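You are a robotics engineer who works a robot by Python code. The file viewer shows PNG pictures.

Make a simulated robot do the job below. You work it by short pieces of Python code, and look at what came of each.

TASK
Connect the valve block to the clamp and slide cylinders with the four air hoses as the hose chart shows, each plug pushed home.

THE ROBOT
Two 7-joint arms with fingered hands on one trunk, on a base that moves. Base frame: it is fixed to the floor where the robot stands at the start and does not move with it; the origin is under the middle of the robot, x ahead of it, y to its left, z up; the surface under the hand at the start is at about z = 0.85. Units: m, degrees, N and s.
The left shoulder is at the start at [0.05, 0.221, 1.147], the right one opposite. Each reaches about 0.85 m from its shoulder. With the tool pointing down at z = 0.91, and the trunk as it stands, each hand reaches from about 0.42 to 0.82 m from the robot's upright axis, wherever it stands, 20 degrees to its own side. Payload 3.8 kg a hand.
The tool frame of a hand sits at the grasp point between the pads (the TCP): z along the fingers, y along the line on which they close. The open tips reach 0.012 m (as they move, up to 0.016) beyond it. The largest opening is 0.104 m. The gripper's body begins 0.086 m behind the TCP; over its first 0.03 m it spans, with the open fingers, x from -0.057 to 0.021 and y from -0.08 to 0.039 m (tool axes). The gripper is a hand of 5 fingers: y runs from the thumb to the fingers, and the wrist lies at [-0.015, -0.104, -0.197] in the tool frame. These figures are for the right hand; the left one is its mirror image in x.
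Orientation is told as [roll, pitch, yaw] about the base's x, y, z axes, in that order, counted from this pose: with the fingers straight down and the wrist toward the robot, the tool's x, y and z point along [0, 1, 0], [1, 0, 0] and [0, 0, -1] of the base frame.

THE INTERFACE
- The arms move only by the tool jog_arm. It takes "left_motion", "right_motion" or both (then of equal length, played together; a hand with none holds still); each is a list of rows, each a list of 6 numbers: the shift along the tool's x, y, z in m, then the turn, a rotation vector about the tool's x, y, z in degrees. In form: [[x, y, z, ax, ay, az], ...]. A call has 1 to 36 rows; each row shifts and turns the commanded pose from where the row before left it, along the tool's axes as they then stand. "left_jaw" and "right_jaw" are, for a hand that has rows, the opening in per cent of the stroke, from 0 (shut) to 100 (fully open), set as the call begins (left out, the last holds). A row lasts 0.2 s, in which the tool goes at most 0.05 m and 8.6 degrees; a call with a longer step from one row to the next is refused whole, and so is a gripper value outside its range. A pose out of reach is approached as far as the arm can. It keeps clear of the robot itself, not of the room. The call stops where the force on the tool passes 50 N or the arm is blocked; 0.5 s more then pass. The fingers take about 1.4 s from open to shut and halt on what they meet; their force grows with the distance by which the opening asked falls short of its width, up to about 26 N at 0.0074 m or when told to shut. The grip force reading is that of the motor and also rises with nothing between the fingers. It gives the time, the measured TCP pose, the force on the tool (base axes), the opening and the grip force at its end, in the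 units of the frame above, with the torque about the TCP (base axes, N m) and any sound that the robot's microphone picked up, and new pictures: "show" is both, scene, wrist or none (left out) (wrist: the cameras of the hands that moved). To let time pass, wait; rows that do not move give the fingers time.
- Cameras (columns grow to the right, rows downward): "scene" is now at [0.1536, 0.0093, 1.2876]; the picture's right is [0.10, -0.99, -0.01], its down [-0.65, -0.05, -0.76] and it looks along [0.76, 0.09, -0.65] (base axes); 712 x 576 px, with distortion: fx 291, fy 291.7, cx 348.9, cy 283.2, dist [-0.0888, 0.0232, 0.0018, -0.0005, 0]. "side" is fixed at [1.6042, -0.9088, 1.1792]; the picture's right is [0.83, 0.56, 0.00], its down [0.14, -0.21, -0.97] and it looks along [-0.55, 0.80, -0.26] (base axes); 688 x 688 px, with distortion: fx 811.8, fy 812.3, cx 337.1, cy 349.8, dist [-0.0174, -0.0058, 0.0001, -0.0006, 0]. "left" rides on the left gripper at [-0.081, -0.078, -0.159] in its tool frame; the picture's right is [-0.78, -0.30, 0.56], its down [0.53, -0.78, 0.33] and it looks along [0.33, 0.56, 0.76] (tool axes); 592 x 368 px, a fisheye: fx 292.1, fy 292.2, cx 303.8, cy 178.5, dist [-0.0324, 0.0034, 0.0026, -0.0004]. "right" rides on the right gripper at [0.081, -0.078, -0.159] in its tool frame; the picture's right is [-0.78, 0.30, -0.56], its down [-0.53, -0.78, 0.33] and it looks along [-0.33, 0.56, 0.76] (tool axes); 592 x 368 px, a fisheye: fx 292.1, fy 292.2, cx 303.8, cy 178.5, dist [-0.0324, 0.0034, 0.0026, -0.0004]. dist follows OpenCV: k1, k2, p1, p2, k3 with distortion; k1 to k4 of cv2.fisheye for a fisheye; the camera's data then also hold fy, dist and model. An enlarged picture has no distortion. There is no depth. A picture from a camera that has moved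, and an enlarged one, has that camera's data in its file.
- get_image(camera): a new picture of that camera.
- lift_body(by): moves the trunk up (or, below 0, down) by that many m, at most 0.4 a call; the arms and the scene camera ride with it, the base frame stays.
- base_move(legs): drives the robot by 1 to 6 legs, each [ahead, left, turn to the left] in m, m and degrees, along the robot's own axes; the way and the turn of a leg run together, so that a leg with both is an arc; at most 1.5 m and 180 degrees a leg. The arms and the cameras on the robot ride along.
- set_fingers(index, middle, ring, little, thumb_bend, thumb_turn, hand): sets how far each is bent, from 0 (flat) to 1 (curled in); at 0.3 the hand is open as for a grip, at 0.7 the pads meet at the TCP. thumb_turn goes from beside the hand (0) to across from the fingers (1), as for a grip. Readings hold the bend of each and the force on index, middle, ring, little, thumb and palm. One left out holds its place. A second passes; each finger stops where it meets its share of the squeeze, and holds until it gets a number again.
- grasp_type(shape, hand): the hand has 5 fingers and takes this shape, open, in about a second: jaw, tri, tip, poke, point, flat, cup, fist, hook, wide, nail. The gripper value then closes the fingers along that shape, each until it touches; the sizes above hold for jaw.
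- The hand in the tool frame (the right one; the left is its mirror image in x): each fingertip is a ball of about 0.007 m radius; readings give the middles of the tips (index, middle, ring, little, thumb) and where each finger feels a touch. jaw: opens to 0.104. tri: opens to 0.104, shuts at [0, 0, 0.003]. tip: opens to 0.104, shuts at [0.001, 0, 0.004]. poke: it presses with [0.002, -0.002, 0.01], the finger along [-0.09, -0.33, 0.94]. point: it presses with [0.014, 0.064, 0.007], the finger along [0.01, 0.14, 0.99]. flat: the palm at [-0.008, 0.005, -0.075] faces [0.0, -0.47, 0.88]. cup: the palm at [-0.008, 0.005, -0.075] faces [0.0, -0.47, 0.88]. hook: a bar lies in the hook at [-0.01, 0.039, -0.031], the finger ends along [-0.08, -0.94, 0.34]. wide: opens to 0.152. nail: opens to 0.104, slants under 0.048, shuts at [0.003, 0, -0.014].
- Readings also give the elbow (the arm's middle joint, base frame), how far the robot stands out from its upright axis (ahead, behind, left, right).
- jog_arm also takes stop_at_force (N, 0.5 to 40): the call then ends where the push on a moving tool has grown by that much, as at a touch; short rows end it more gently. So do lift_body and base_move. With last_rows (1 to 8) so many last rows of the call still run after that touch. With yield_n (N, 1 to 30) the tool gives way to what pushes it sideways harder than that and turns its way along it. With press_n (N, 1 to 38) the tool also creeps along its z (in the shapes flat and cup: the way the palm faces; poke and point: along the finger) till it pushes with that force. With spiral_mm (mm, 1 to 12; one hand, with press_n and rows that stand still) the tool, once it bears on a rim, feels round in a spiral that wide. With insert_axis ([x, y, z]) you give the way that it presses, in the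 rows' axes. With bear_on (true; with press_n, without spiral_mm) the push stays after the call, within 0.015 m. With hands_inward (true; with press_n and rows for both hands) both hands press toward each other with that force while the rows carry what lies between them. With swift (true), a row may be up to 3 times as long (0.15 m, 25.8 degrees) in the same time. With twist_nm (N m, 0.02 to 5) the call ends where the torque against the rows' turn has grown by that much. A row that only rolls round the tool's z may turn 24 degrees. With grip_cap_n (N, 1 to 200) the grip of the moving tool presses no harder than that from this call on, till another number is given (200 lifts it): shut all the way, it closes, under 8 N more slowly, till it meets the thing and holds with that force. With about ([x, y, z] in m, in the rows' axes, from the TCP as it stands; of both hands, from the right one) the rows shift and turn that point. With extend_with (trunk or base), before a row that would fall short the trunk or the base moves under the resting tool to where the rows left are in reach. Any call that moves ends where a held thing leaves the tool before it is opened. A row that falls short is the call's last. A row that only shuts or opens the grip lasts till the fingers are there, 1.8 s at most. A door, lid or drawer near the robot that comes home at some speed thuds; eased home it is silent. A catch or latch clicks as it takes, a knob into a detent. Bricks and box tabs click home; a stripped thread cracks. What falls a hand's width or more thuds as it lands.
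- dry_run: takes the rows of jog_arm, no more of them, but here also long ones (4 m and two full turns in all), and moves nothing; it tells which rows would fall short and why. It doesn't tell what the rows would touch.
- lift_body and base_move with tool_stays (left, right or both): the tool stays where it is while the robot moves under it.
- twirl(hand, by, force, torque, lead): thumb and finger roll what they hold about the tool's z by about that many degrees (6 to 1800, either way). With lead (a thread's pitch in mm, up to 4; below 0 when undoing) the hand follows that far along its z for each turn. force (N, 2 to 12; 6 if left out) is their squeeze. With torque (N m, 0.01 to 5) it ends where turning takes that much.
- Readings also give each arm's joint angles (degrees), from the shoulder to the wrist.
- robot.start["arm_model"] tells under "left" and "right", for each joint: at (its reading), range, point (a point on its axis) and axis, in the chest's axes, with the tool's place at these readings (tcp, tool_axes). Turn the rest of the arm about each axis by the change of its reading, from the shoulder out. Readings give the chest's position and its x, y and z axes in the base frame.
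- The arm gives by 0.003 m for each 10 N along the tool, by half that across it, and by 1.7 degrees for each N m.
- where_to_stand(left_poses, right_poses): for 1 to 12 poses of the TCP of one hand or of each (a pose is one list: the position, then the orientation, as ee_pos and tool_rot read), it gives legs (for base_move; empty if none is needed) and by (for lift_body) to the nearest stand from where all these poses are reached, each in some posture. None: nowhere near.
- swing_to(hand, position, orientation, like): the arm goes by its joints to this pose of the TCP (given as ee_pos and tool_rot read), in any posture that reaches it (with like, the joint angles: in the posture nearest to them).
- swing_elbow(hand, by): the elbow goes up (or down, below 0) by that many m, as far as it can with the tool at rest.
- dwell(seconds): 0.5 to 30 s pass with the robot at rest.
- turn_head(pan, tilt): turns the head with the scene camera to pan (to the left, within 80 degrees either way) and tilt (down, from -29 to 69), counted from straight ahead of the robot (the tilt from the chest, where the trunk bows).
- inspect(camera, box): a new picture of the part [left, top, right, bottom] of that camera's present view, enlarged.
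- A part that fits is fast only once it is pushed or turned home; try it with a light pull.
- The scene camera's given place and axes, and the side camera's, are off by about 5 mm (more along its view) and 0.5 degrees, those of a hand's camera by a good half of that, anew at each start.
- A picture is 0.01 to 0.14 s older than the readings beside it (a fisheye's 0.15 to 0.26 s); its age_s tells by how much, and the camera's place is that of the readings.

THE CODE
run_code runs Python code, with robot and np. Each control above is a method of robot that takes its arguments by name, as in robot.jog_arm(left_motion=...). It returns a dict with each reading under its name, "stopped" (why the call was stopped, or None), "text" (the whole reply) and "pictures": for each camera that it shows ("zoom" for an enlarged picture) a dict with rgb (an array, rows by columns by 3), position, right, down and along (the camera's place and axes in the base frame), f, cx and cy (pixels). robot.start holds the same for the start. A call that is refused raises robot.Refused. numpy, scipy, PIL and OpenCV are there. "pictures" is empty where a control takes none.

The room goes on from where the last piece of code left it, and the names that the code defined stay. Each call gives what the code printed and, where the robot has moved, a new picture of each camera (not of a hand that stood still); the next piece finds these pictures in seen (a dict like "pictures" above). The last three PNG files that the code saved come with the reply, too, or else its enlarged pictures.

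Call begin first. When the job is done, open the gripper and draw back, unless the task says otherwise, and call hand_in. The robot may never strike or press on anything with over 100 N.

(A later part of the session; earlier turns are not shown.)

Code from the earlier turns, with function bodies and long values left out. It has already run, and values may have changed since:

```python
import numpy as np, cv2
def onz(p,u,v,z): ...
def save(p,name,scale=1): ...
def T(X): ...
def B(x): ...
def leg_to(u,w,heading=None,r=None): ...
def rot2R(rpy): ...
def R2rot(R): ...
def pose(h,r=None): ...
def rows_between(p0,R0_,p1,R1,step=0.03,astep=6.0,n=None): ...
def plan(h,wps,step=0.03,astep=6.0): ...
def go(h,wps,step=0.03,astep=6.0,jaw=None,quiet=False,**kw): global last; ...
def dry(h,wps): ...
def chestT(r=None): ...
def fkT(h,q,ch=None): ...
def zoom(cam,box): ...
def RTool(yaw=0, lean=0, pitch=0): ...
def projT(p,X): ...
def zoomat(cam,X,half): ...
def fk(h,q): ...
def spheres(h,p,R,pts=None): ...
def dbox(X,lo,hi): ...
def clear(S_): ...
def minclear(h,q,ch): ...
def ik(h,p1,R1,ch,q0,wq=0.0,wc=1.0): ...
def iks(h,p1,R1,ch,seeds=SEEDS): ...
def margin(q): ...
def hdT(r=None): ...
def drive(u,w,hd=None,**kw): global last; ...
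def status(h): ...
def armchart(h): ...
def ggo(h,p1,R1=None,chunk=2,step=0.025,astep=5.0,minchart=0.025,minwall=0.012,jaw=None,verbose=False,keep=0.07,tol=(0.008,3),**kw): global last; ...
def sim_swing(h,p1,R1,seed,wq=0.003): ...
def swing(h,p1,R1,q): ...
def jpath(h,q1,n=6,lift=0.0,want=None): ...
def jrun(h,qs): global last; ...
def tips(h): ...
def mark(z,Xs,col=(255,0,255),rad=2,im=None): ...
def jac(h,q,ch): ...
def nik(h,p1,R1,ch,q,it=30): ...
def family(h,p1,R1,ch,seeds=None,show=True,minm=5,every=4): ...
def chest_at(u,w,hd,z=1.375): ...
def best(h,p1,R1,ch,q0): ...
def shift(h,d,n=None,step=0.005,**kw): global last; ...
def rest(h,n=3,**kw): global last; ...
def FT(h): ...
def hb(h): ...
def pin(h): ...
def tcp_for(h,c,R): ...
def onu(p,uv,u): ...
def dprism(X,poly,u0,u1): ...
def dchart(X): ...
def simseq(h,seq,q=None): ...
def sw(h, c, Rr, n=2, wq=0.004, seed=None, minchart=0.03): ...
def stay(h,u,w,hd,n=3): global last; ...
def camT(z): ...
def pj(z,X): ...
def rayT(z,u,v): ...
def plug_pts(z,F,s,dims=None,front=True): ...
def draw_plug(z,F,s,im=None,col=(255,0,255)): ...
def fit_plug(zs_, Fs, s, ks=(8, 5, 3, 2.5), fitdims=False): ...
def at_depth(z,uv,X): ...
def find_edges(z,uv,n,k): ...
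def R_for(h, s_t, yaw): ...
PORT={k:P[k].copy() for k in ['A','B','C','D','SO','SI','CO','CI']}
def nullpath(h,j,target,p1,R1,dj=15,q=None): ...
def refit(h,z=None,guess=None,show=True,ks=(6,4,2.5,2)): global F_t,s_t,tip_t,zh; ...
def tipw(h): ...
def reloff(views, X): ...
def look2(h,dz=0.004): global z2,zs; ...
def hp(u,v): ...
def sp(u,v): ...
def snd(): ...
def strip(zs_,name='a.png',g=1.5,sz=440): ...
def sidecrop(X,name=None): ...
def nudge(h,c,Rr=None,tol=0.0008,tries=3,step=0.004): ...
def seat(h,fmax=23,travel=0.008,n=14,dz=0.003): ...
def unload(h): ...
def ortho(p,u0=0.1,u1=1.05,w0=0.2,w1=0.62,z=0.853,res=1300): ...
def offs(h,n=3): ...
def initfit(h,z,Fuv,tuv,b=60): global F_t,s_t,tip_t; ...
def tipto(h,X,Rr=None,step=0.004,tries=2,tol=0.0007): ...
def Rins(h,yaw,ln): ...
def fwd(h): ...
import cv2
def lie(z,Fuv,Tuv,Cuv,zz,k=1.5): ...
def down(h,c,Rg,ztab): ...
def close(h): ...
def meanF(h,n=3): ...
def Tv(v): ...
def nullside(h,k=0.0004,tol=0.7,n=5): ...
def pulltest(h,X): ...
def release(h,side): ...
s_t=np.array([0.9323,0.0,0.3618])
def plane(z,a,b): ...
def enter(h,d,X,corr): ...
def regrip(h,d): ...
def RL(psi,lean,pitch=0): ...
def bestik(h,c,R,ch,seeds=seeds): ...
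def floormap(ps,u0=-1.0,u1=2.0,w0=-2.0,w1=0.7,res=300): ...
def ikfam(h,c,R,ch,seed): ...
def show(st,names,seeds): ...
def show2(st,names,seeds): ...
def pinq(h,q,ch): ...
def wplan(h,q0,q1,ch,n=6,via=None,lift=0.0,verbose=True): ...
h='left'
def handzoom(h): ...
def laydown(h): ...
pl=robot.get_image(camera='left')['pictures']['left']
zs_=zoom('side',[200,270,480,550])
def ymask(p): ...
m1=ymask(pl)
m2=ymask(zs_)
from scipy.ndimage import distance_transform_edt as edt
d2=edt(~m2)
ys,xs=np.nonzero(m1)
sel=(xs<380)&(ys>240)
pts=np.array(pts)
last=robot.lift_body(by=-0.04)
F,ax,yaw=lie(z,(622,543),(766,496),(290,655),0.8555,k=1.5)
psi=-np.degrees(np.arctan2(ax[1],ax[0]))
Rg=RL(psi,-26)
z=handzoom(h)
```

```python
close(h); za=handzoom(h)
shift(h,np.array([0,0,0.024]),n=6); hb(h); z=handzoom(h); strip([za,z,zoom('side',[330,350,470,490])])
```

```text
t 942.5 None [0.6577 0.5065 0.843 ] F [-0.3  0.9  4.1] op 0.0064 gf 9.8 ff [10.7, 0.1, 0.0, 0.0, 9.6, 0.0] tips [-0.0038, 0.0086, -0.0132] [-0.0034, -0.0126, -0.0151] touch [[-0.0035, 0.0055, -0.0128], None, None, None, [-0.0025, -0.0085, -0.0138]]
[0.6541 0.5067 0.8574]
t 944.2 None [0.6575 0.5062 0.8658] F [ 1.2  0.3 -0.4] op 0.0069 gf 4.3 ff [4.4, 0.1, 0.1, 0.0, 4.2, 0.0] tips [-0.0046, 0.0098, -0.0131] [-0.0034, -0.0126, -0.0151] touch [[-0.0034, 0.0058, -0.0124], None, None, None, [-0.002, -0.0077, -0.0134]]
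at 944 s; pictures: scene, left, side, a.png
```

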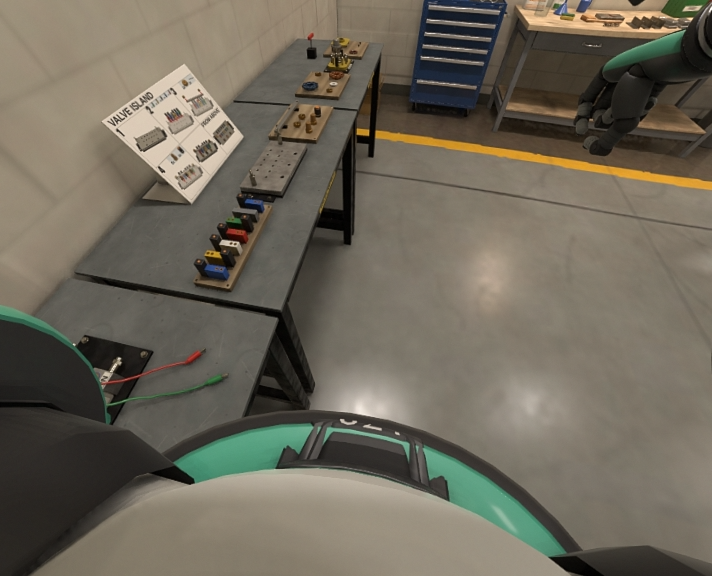

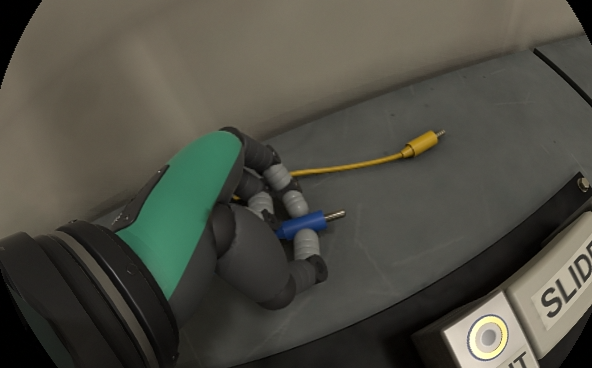

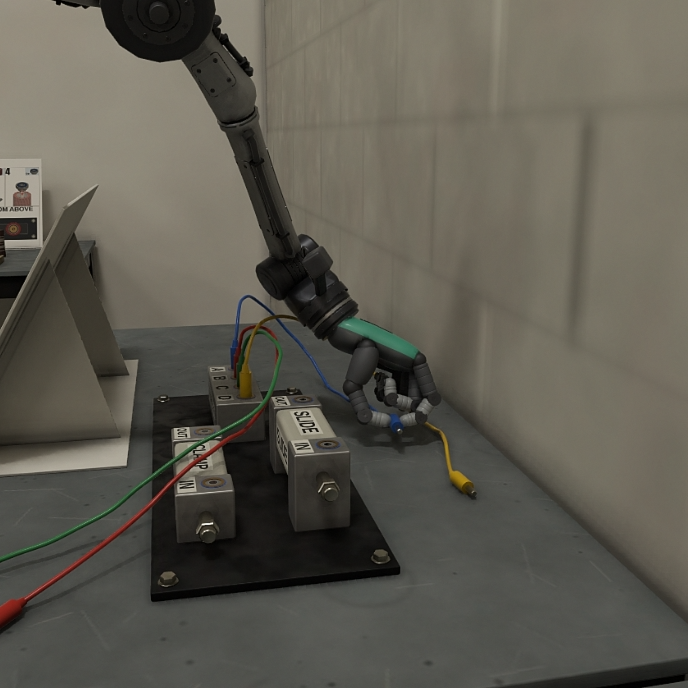

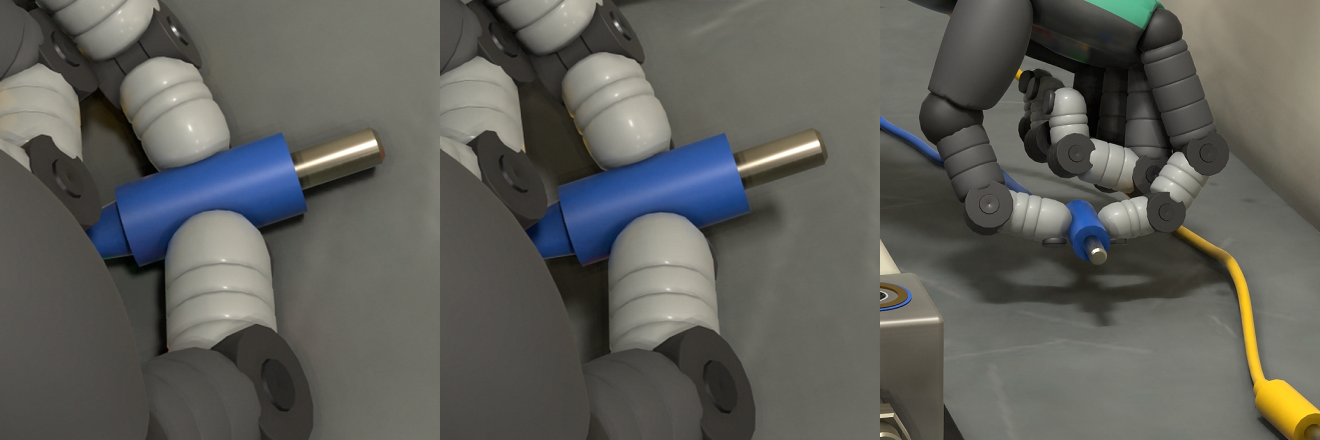

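```python
rest(h,4,left_jaw=0,grip_cap_n=10); hb(h)
z=handzoom(h); im=initfit(h,z,(408,245),(510,198),b=64); save(im,'a.png',1.5)
ch=chestT(); q0=np.array(last['left_joint angles'],float); print(q0)
print(ikfam(h,(0.70,0.395,0.97),RL(30,64),ch,[37,101,-110,114,20,-88,95]))
```

```text
t 945.4 None [0.6572 0.5059 0.8663] F [-0.1  0.1 -0.4] op 0.0069 gf 4.8 ff [4.3, 0.0, 0.0, 0.1, 4.2, 0.1] tips [-0.0046, 0.0098, -0.0131] [-0.0034, -0.0126, -0.0151] touch [[-0.0039, 0.0058, -0.0125], None, None, None, [-0.0014, -0.0087, -0.013]]
s_t [-0.9305  0.042   0.3638] b 68.6 lat 2.4 F_t [-0.0177 -0.0024 -0.0031] s [ 0.9962 -0.035   0.0794] tilt 94.6 res 0.78
[   5.9   89.  -123.4   69.9  120.5   52.2   82.8]
(array([  37.7478,  105.8925, -107.2844,  117.9765,   20.2239,  -89.4728,
         91.0079]), {'chart': 0.073, 'wall': 0.185, 'table': 0.092, 'valve': 0.094, 'slide': 0.037, 'clamp': 0.052, 'card': 0.375})
at 945 s; pictures: scene, side, a.png
```

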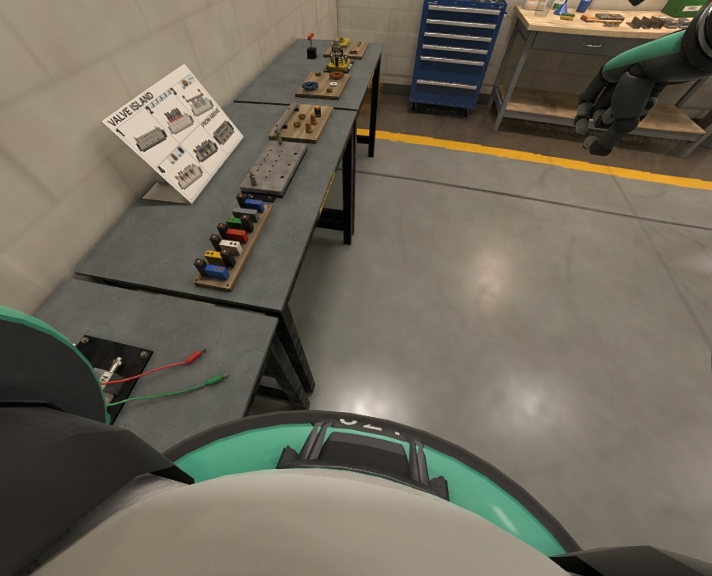

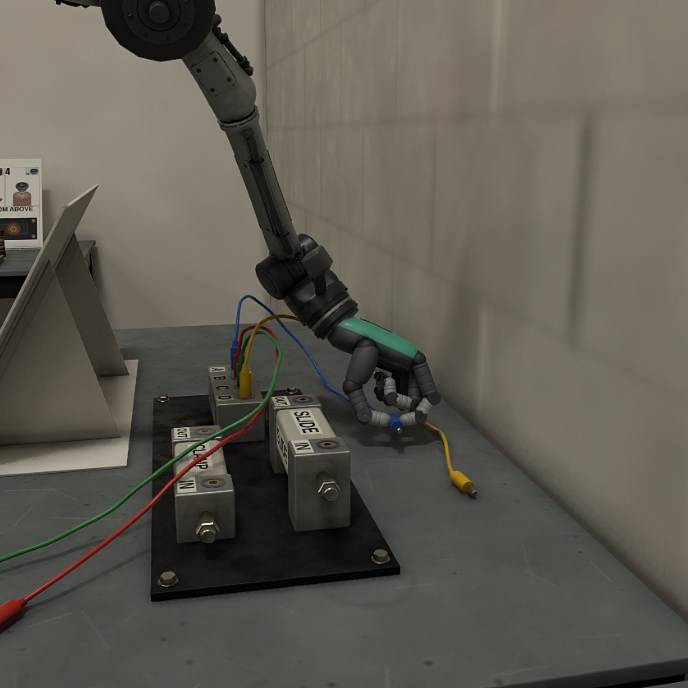

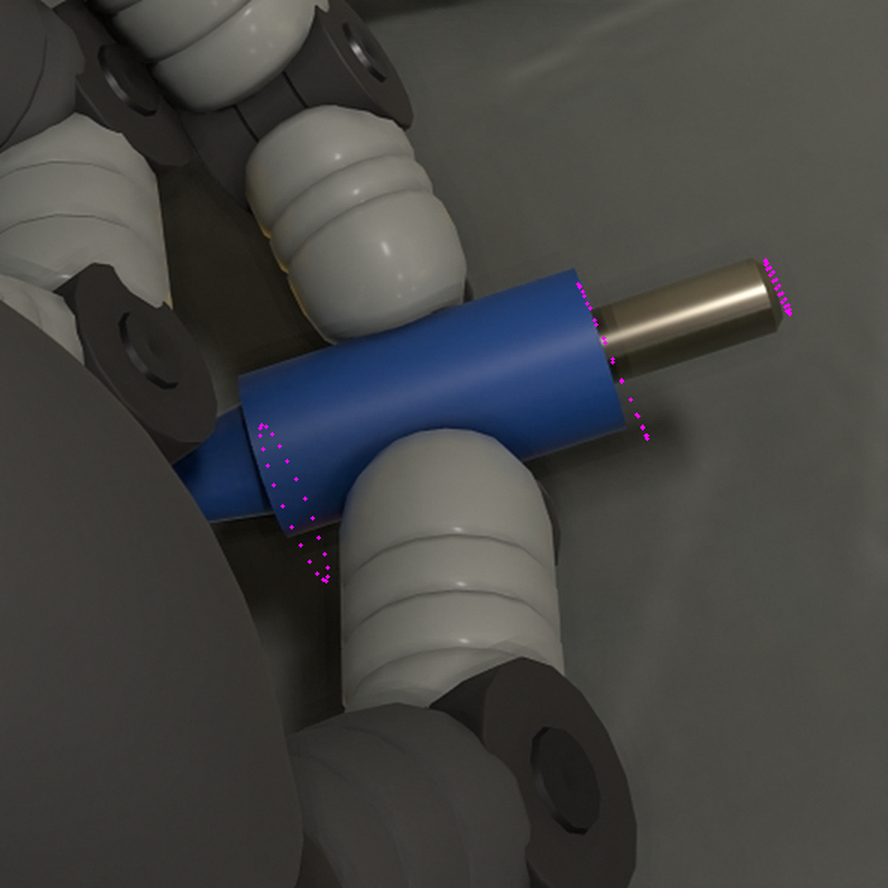

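```python
shift(h,np.array([0,0,-0.01]),n=2)
rest(h,5,left_jaw=0,grip_cap_n=12); hb(h)
z=handzoom(h); im=initfit(h,z,(401,233),(515,195),b=64); save(im,'a.png',1.5)
```

```text
t 947.2 None [0.6577 0.5061 0.857 ] F [-0.1  0.1  0.3] op 0.0071 gf 4.9 ff [5.0, 0.1, 0.0, 0.0, 4.6, 0.0] tips [-0.0033, 0.0107, -0.013] [-0.0034, -0.0126, -0.0151] touch [[-0.0036, 0.0044, -0.0132], None, None, None, [-0.0024, -0.0085, -0.013]]
s_t [-0.8998 -0.01    0.4361] b 64.1 lat -0.6 F_t [-0.0154 -0.0017 -0.0044] s [ 0.9964 -0.0849 -0.0011] tilt 89.9 res 0.50
at 947 s; pictures: scene, left, side, a.png
```

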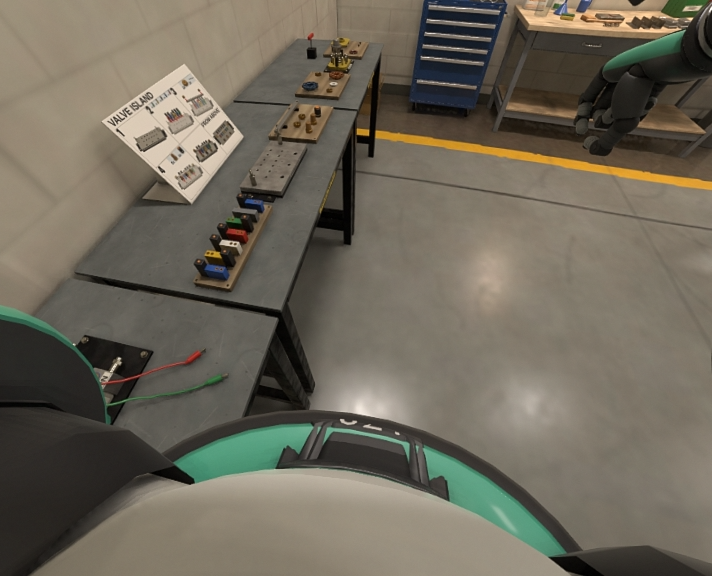

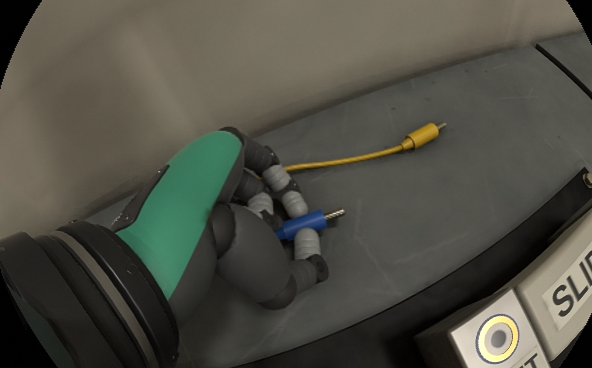

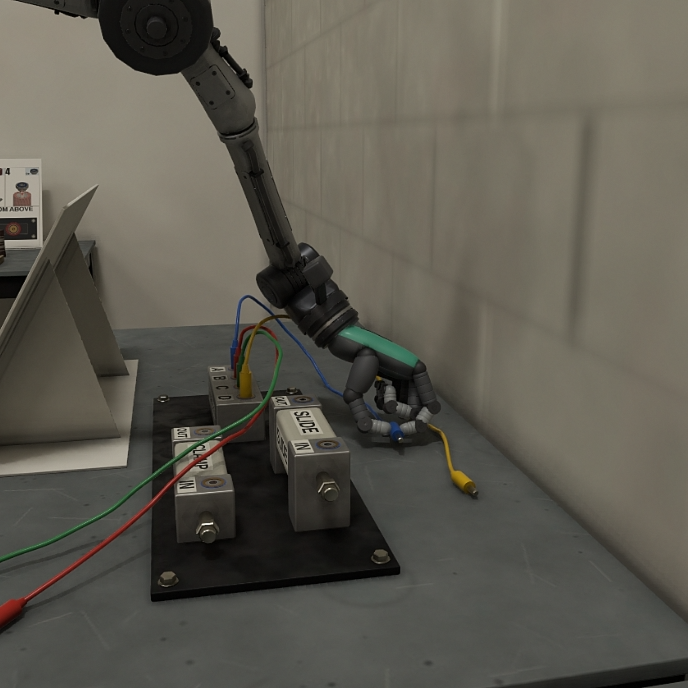

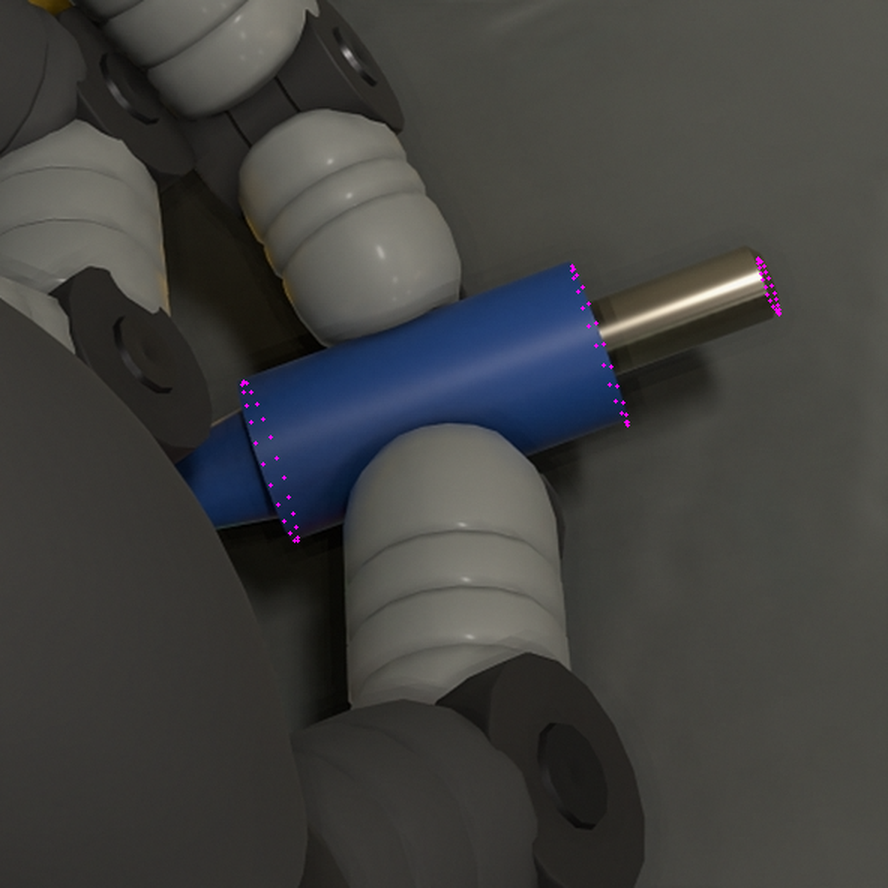

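```python
shift(h,np.array([0,0,-0.016]),n=8,stop_at_force=2); hb(h); print(pin(h))
rest(h,5,left_jaw=20); hb(h)
za=handzoom(h)
close(h); zb=handzoom(h)
shift(h,np.array([0,0,0.015]),n=5); hb(h); rest(h,2); hb(h); z=handzoom(h); strip([za,zb,z])
```

```text
t 949.4 stopped in row 8 (left hand): the force on the tool changed by as much as was asked; the commanded pose now lies on the row's line, as far along as the tool got [0.6566 0.5046 0.8446] F [-0.2 -0.2  1.1] op 0.0071 gf 7.0 ff [6.0, 0.1, 0.1, 0.1, 6.2, 0.1] tips [-0.0042, 0.009, -0.0131] [-0.0034, -0.0126, -0.0151] touch [[-0.0039, 0.0048, -0.0134], None, None, None, [-0.0017, -0.0078, -0.0149]]
[0.653  0.5048 0.859 ]
t 951.7 None [0.6564 0.505  0.8447] F [-0.5  0.4  0.5] op 0.0206 gf 0.1 ff [0.0, 0.1, 0.1, 0.0, 1.7, 0.0] tips [-0.0014, 0.0183, -0.0129] [-0.003, -0.0172, -0.015] touch [None, None, None, None, [0.0017, -0.0213, -0.0076]]
t 954.5 None [0.6571 0.5051 0.8439] F [-0.3  0.1  2.8] op 0.0074 gf 9.8 ff [10.3, 0.0, 0.1, 0.0, 9.1, 0.1] tips [-0.0037, 0.0095, -0.0145] [-0.0027, -0.0126, -0.0161] touch [[-0.0017, 0.0065, -0.0134], None, None, None, [-0.002, -0.0071, -0.0139]]
[0.6535 0.5053 0.8582]
t 955.8 None [0.6585 0.506  0.8577] F [ 0.1 -0.3  0.2] op 0.0081 gf 4.5 ff [3.4, 0.0, 0.1, 0.0, 3.7, 0.0] tips [-0.0037, 0.0095, -0.0145] [-0.0032, -0.0134, -0.0152] touch [[-0.0025, 0.0056, -0.013], None, None, None, [-0.0025, -0.0071, -0.014]]
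t 956.3 None [0.6586 0.5061 0.8576] F [ 0.1 -0.5 -0.1] op 0.0081 gf 4.3 ff [3.5, 0.0, 0.2, 0.1, 3.7, 0.0] tips [-0.0037, 0.0095, -0.0145] [-0.0032, -0.0134, -0.0152] touch [[-0.0032, 0.0052, -0.0127], None, None, None, [-0.0029, -0.0074, -0.0134]]
at 956 s; pictures: scene, side, a.png
```

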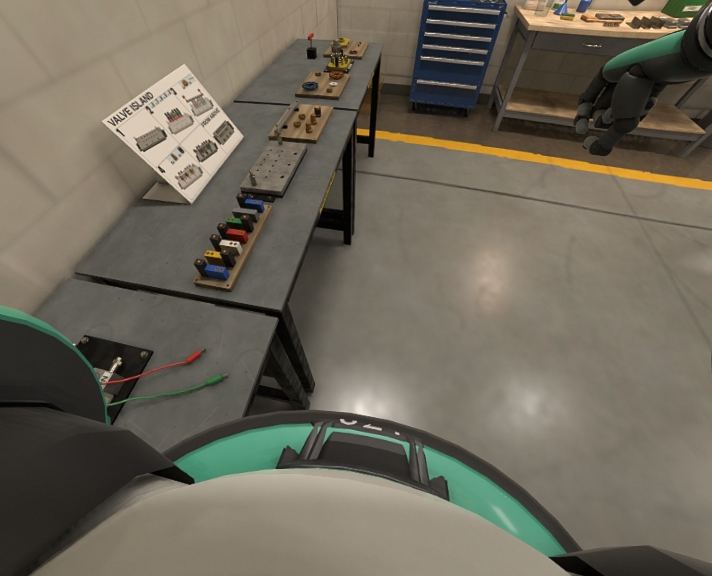

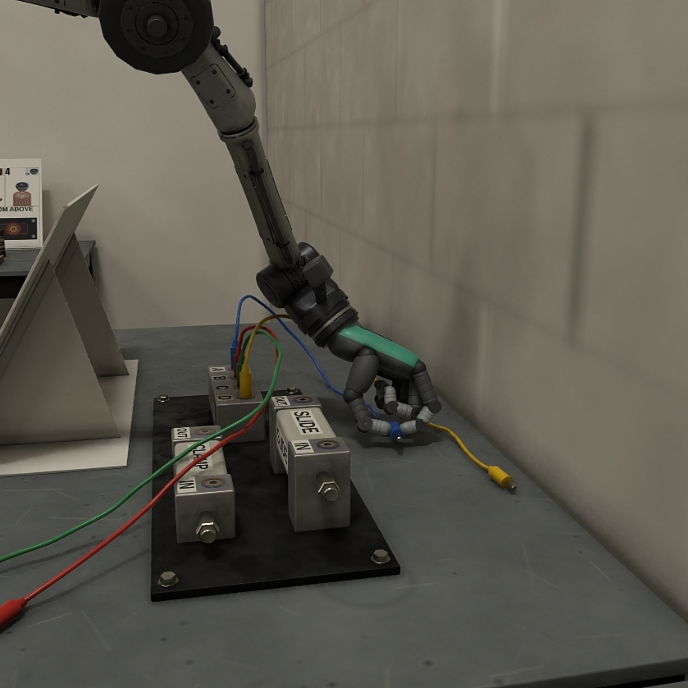

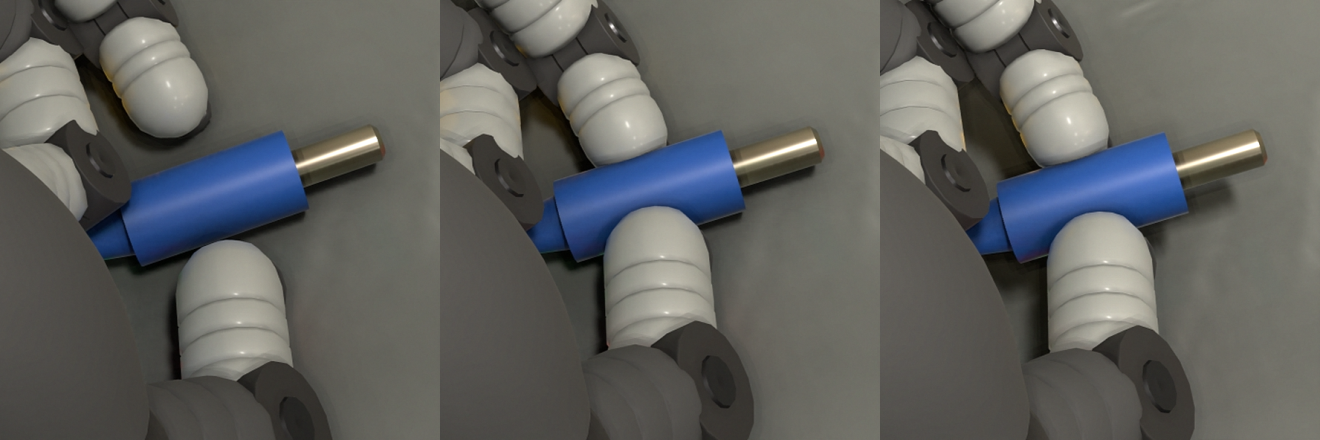

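```python
for cap in (14,18,21):
    rest(h,4,left_jaw=0,grip_cap_n=cap); hb(h)
    if last['left_finger forces'][0]>6.8: break
z=handzoom(h); im=refit(h,z); save(im,'a.png',1.5)
```

```text
t 960.1 None [0.6586 0.5061 0.8576] F [-0.3  0.1 -0.2] op 0.0059 gf 6.0 ff [5.5, 0.1, 0.2, 0.0, 5.5, 0.0] tips [-0.0024, 0.0086, -0.0129] [-0.0032, -0.0134, -0.0152] touch [[-0.0035, 0.004, -0.0123], None, None, None, [-0.0032, -0.0084, -0.0143]]
t 961.0 None [0.6586 0.5061 0.8575] F [ 0.6 -0.1 -0.3] op 0.0065 gf 8.3 ff [7.1, 0.0, 0.0, 0.0, 7.3, 0.0] tips [-0.0024, 0.0086, -0.0129] [-0.0032, -0.0134, -0.0152] touch [[-0.0032, 0.0054, -0.013], None, None, None, [-0.0027, -0.0081, -0.0144]]
s_t [-0.8848 -0.0259  0.4652] b 62.3 lat -1.5 F_t [-0.0158 -0.0014 -0.0044] s [ 0.9944 -0.1006 -0.0322] tilt 88.2 res 0.24
at 961 s; pictures: scene, side, a.png
```

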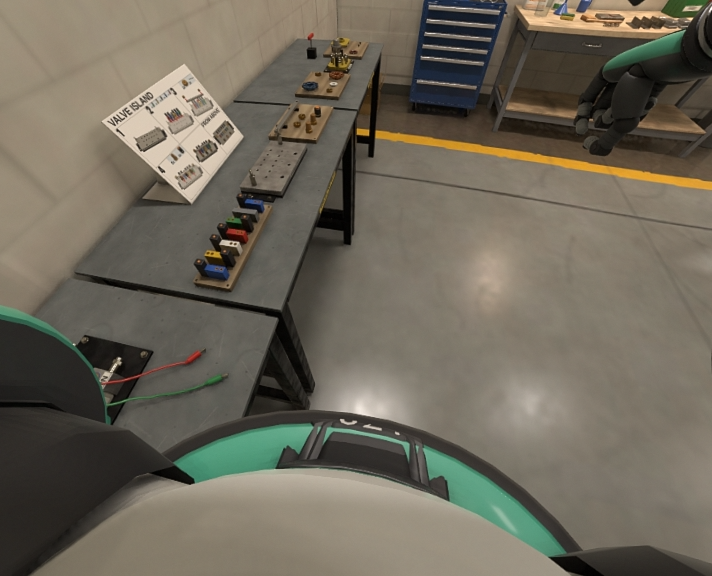

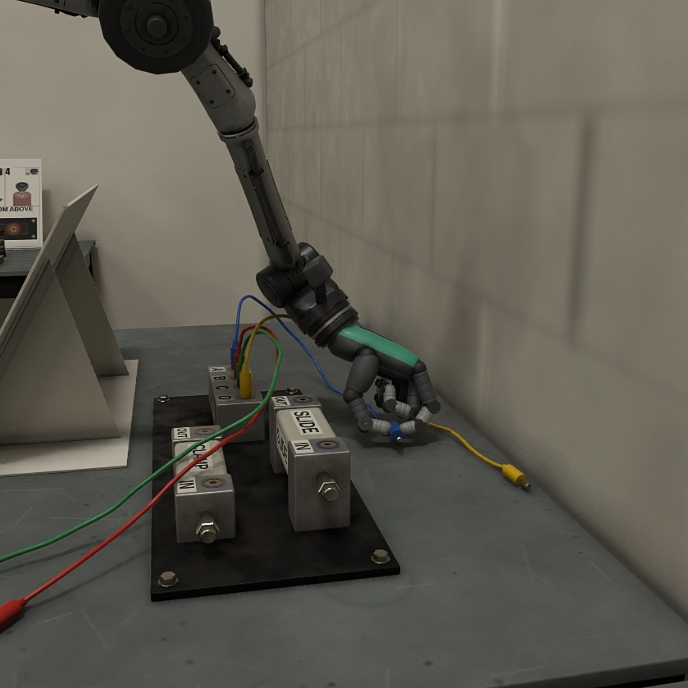

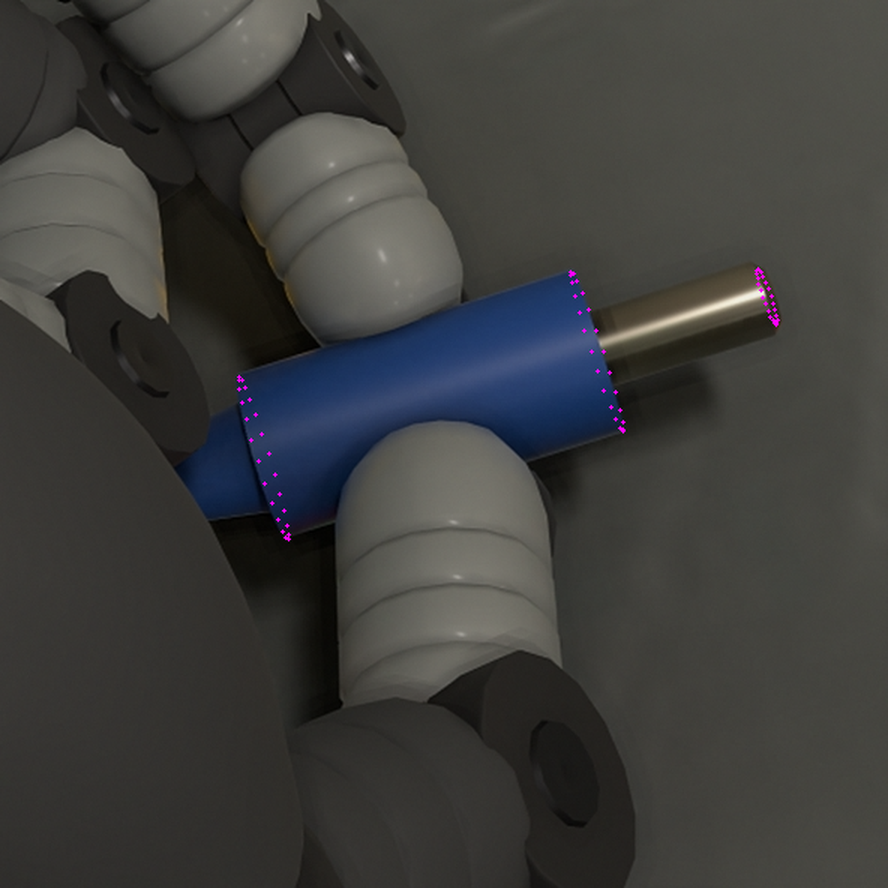

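```python
sw(h,(0.675,0.495,0.93),RL(4,-26),n=1)
sw(h,(0.71,0.47,1.0),RL(4,-22),n=1); hb(h)
ch=chestT(); q0=np.array(last['left_joint angles'],float); print(q0)
def RinsL(psi,ln): return R_for('left',np.array([-np.sin(np.radians(ln)),s_t[1],np.cos(np.radians(ln))]),-psi)
q1=ikfam(h,(0.72,0.41,1.02),RinsL(30,64),ch,[37,101,-110,114,20,-88,95]); print(q1)
qs=wplan(h,q0,q1[0],ch,n=8,lift=0.01)
for q in qs: print((pinq(h,q,ch)[1]@s_t).round(2))
```

```text
t 965.1 None [7.6, 102.6, -116.9, 83.6, 116.0, 47.4, 76.7] dq 2 0.141 0.065
t 965.1 stopped None
  left T [0.6798 0.4949 0.916 ] rot [-25.8, -0.1, 42.5] F [-0.1, -0.2, -0.2] op 0.0062 gf 7.6 q [7.6, 102.6, -116.9, 83.6, 116.0, 47.4, 76.7] elbT [0.6868 0.2704 1.3708]
  base T [ 0.6931 -0.242 ] -43.1 chest [ 0.6669 -0.2404  1.334 ] trunk [-0.404, 0.053]
  t 966.5 None [3.1, 120.4, -105.1, 102.1, 117.5, 37.9, 66.9] dq 0 0.144 0.091
t 966.5 stopped None
  left T [0.7125 0.4697 0.9861] rot [-22.0, 0.1, 42.5] F [-0.2, -0.2, 0.0] op 0.0058 gf 8.1 q [3.1, 120.4, -105.1, 102.1, 117.5, 37.9, 66.9] elbT [0.6887 0.2466 1.4608]
  base T [ 0.6931 -0.242 ] -43.1 chest [ 0.666  -0.2397  1.3376] trunk [-0.404, 0.053]
t 966.5 None [0.7125 0.4697 0.9861] F [-0.  -0.3  0. ] op 0.0058 gf 8.1 ff [11.7, 0.0, 0.0, 0.0, 11.9, 0.0] tips [-0.008, 0.0091, -0.0127] [-0.002, -0.0127, -0.0146] touch [[-0.0078, 0.0038, -0.0105], None, None, None, [-0.0059, -0.008, -0.0097]]
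[   3.1  120.4 -105.1  102.1  117.5   37.9   66.9]
(array([  38.5934,  112.8932, -100.7449,  121.7383,   21.5132,  -90.1197,
         84.1231]), {'chart': 0.1, 'wall': 0.171, 'table': 0.139, 'valve': 0.146, 'slide': 0.088, 'clamp': 0.093, 'card': 0.353})
    [   8.  126. -103.  103.  106.   22.   69.] [0.711 0.463 1.008] z [ 0.22 -0.13 -0.97] y [ 0.13  0.99 -0.1 ] {'chart': 0.166, 'wall': 0.092, 'slide': 0.096, 'valve': 0.15, 'table': 0.162}
    [  14.  129. -100.  104.   94.    6.   71.] [0.712 0.455 1.013] z [ 0.04 -0.18 -0.98] y [ 0.18  0.97 -0.17] {'chart': 0.178, 'wall': 0.096, 'slide': 0.104, 'valve': 0.156, 'table': 0.171}
    [ 19. 131. -96. 106.  82. -10.  73.] [0.714 0.448 1.017] z [-0.15 -0.18 -0.97] y [ 0.22  0.95 -0.21] {'chart': 0.183, 'wall': 0.102, 'slide': 0.109, 'valve': 0.161, 'table': 0.173}
    [ 24. 132. -93. 109.  70. -26.  76.] [0.715 0.44  1.02 ] z [-0.34 -0.13 -0.93] y [ 0.25  0.94 -0.22] {'chart': 0.179, 'wall': 0.11, 'slide': 0.112, 'valve': 0.163, 'table': 0.173}
    [ 29. 130. -91. 114.  58. -42.  78.] [0.716 0.433 1.022] z [-0.51 -0.02 -0.86] y [ 0.29  0.94 -0.2 ] {'chart': 0.167, 'wall': 0.124, 'slide': 0.107, 'valve': 0.162, 'table': 0.172}
    [ 33. 126. -92. 118.  46. -58.  80.] [0.717 0.425 1.023] z [-0.64  0.12 -0.76] y [ 0.34  0.93 -0.14] {'chart': 0.149, 'wall': 0.137, 'slide': 0.101, 'valve': 0.159, 'table': 0.17}
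    [ 37. 121. -95. 121.  34. -74.  82.] [0.719 0.418 1.022] z [-0.73  0.28 -0.62] y [ 0.41  0.91 -0.07] {'chart': 0.128, 'wall': 0.153, 'slide': 0.095, 'valve': 0.154, 'table': 0.167}
    [  39.  113. -101.  122.   22.  -90.   84.] [0.72 0.41 1.02] z [-0.77  0.46 -0.44] y [0.5  0.87 0.03] {'chart': 0.1, 'wall': 0.171, 'slide': 0.088, 'valve': 0.146, 'table': 0.139}
[ 0.95 -0.18 -0.24]
[ 0.88 -0.26 -0.39]
[ 0.78 -0.32 -0.54]
[ 0.64 -0.36 -0.68]
[ 0.48 -0.35 -0.81]
[ 0.3  -0.28 -0.91]
[ 0.13 -0.16 -0.98]
[-0.03  0.02 -1.  ]
at 966 s; pictures: scene, left, side
```

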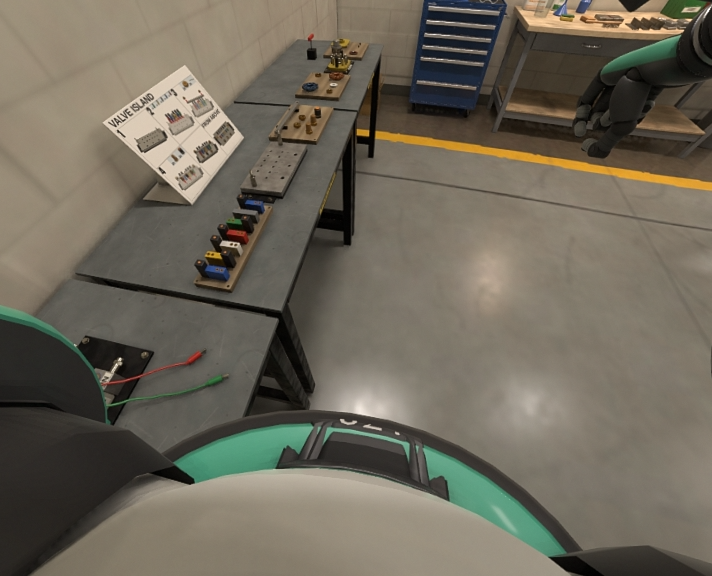

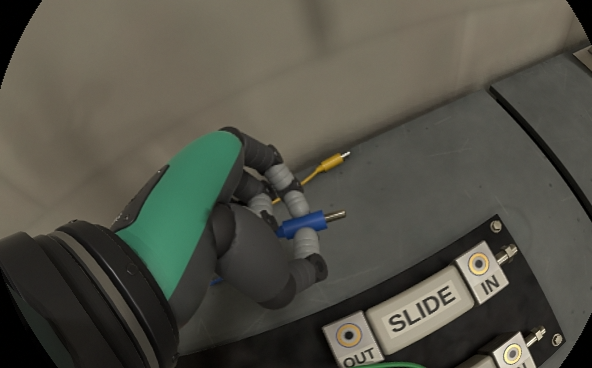

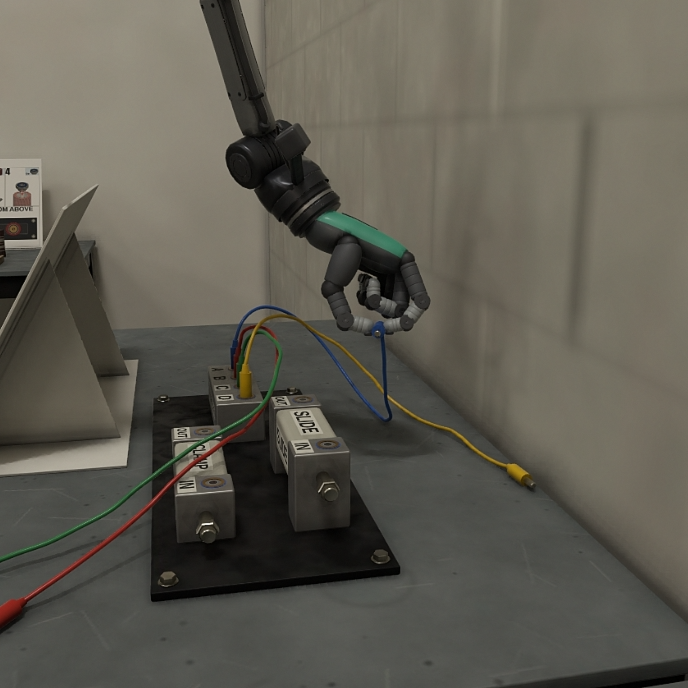

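```python
z=handzoom(h); zs_=zoomat('side',pin(h),45); strip([z,zs_],sz=600)
```

```text
at 967 s; pictures: a.png
```

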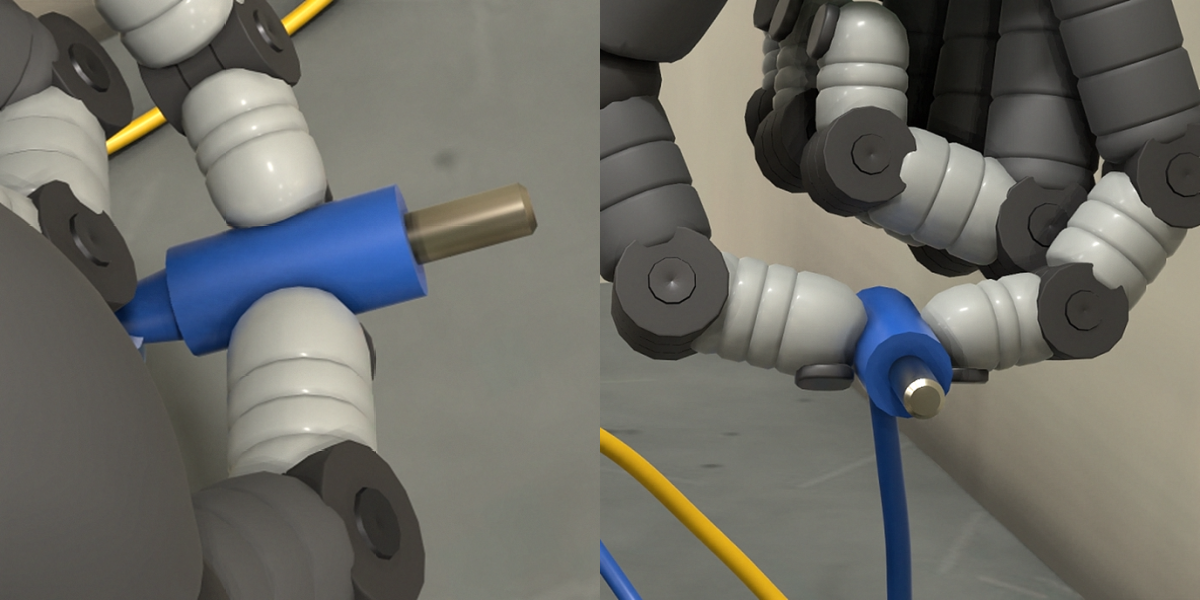

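```python
jrun(h,qs[:4]); hb(h); za=handzoom(h); pa=robot.get_image(camera='side')['pictures']['side']
jrun(h,qs[4:]); hb(h); z=handzoom(h); im=refit(h,z); save(im,'a.png',1.5); save(pa,'b.png')
```

```text
t 967.8 None [8.5, 126.4, -103.3, 102.8, 104.0, 21.8, 70.2] dq 2 0.167 0.091
  t 968.8 None [13.3, 129.4, -99.7, 103.7, 90.3, 5.8, 74.7] dq 3 0.177 0.097
  t 969.7 None [18.4, 131.7, -95.9, 106.3, 81.9, -10.0, 73.2] dq 1 0.181 0.103
  t 970.6 None [23.3, 131.8, -92.9, 109.6, 70.0, -25.3, 75.4] dq 1 0.177 0.112
t 970.6 stopped None
  left T [0.7075 0.4377 1.0055] rot [16.9, 12.7, 31.6] F [-0.2, -0.1, -0.2] op 0.0061 gf 8.0 q [23.3, 131.8, -92.9, 109.6, 70.0, -25.3, 75.4] elbT [0.6319 0.2174 1.4904]
  base T [ 0.6931 -0.242 ] -43.1 chest [ 0.6661 -0.2411  1.3355] trunk [-0.404, 0.053]
t 970.6 None [0.7075 0.4377 1.0055] F [-0.1 -0.2 -0.2] op 0.0061 gf 8.0 ff [6.9, 0.0, 0.1, 0.1, 6.6, 0.0] tips [-0.0042, 0.0089, -0.0125] [-0.0036, -0.0138, -0.0148] touch [[-0.0036, 0.0041, -0.0122], None, None, None, [-0.003, -0.0083, -0.014]]
  t 971.6 None [27.2, 130.2, -90.6, 113.7, 57.9, -40.9, 78.1] dq 2 0.167 0.124
  t 972.5 None [30.6, 126.7, -90.3, 118.0, 46.1, -56.9, 80.4] dq 3 0.147 0.139
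  t 973.5 None [33.3, 120.8, -92.8, 121.2, 34.0, -73.5, 83.2] dq 3 0.127 0.154
  t 974.5 None [34.5, 112.8, -97.5, 122.0, 22.6, -89.8, 85.4] dq 4 0.099 0.171
t 974.5 stopped None
  left T [0.709  0.4165 1.0127] rot [64.0, -1.5, 16.7] F [0.5, -0.5, 0.1] op 0.0061 gf 7.9 q [34.5, 112.8, -97.5, 122.0, 22.6, -89.8, 85.4] elbT [0.6515 0.2621 1.4002]
  base T [ 0.6931 -0.242 ] -43.1 chest [ 0.6666 -0.241   1.3323] trunk [-0.404, 0.053]
t 974.5 None [0.709  0.4165 1.0127] F [ 0.7 -0.   0.1] op 0.0061 gf 7.9 ff [7.1, 0.1, 0.1, 0.0, 7.2, 0.0] tips [-0.0041, 0.0089, -0.0147] [-0.0032, -0.0128, -0.0147] touch [[-0.0038, 0.0039, -0.0126], None, None, None, [-0.0035, -0.0084, -0.0123]]
s_t [-0.9007 -0.0318  0.4334] b 64.3 lat -1.8 F_t [-0.0158 -0.0019 -0.0041] s [ 0.0018 -0.0076 -1.    ] tilt 0.4 res 0.32
at 975 s; pictures: scene, left, side, a.png, b.png
```

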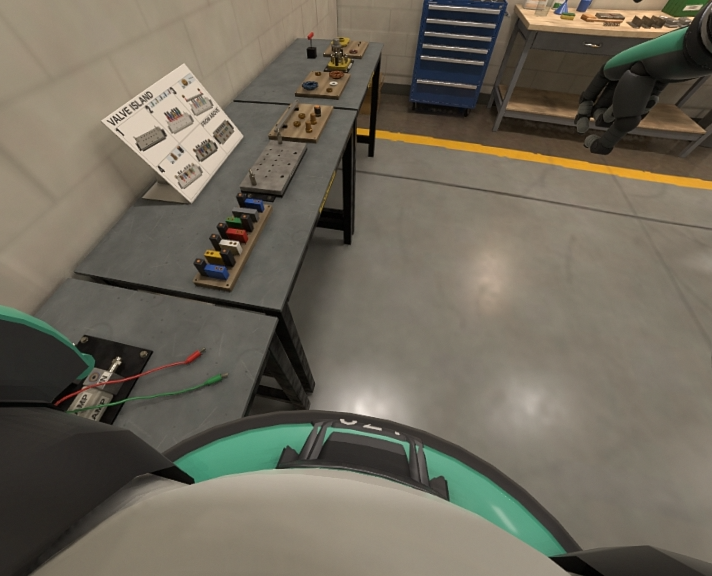

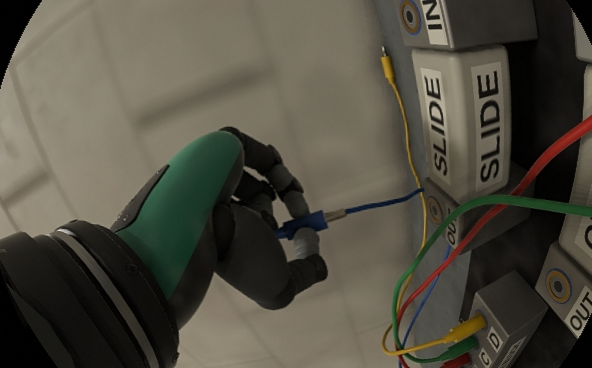

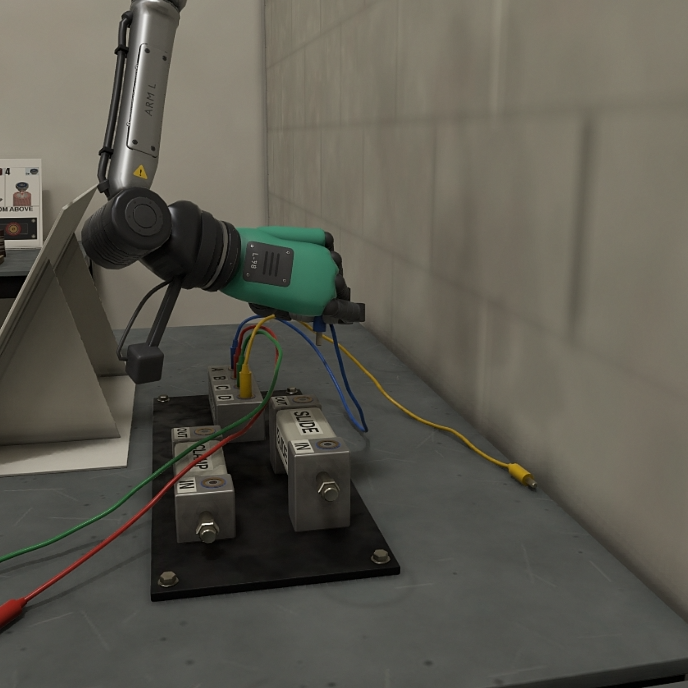

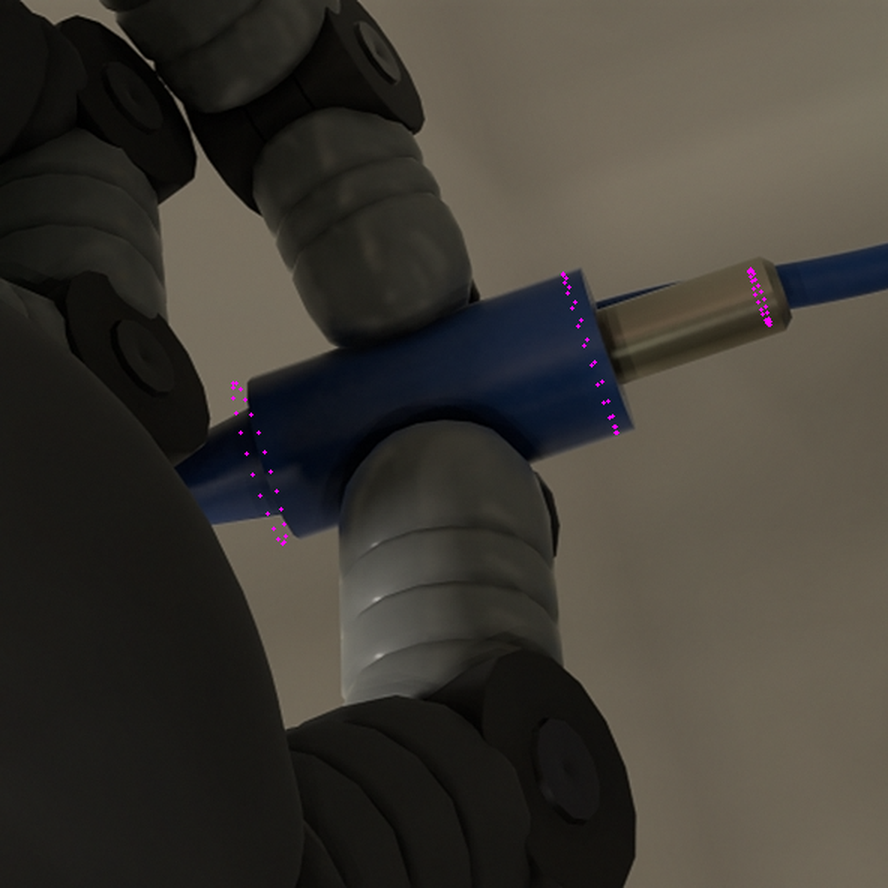

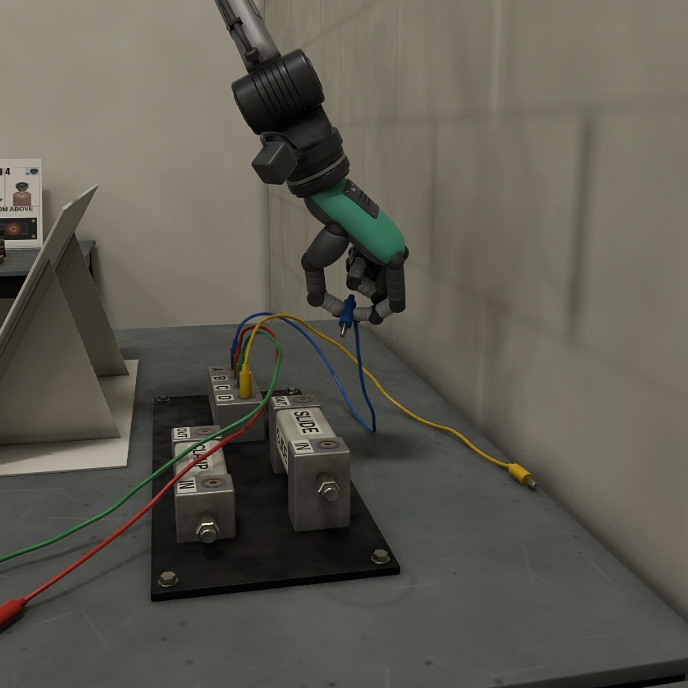

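```python
z=handzoom(h); im=refit(h,z,guess=((605/1.5,350/1.5),(780/1.5,294/1.5)),ks=(4,3,2.5,2)); save(im,'a.png',1.5)
X=PORT['SO']; Rr=RinsL(30,np.degrees(np.arctan2(abs(s_t[0]),s_t[2])))
tipto(h,X+[0,0,0.025],Rr,step=0.01); hb(h)
look2(h,dz=0.012)
```

```text
s_t [-0.9306 -0.0368  0.3643] b 68.6 lat -2.1 F_t [-0.0172 -0.0019 -0.0035] s [ 0.0645 -0.0494 -0.9967] tilt 4.7 res 0.24
  tip err [-0.9 -0.5 -0. ] [31.9, 103.2, -101.1, 117.4, 21.6, -95.5, 90.6] {'chart': 0.08, 'wall': 0.187, 'table': 0.084, 'valve': 0.104, 'slide': 0.045, 'clamp': 0.045, 'card': 0.366}
t 978.0 None [0.694  0.401  0.9768] F [-0.1 -0.1  0.1] op 0.006 gf 8.3 ff [6.9, 0.0, 0.1, 0.0, 7.1, 0.0] tips [-0.0041, 0.0089, -0.0147] [-0.0032, -0.0128, -0.0147] touch [[-0.003, 0.0037, -0.0126], None, None, None, [-0.0028, -0.0076, -0.0125]]
at 978 s; pictures: scene, left, side, a.png, b.png, c.png
```

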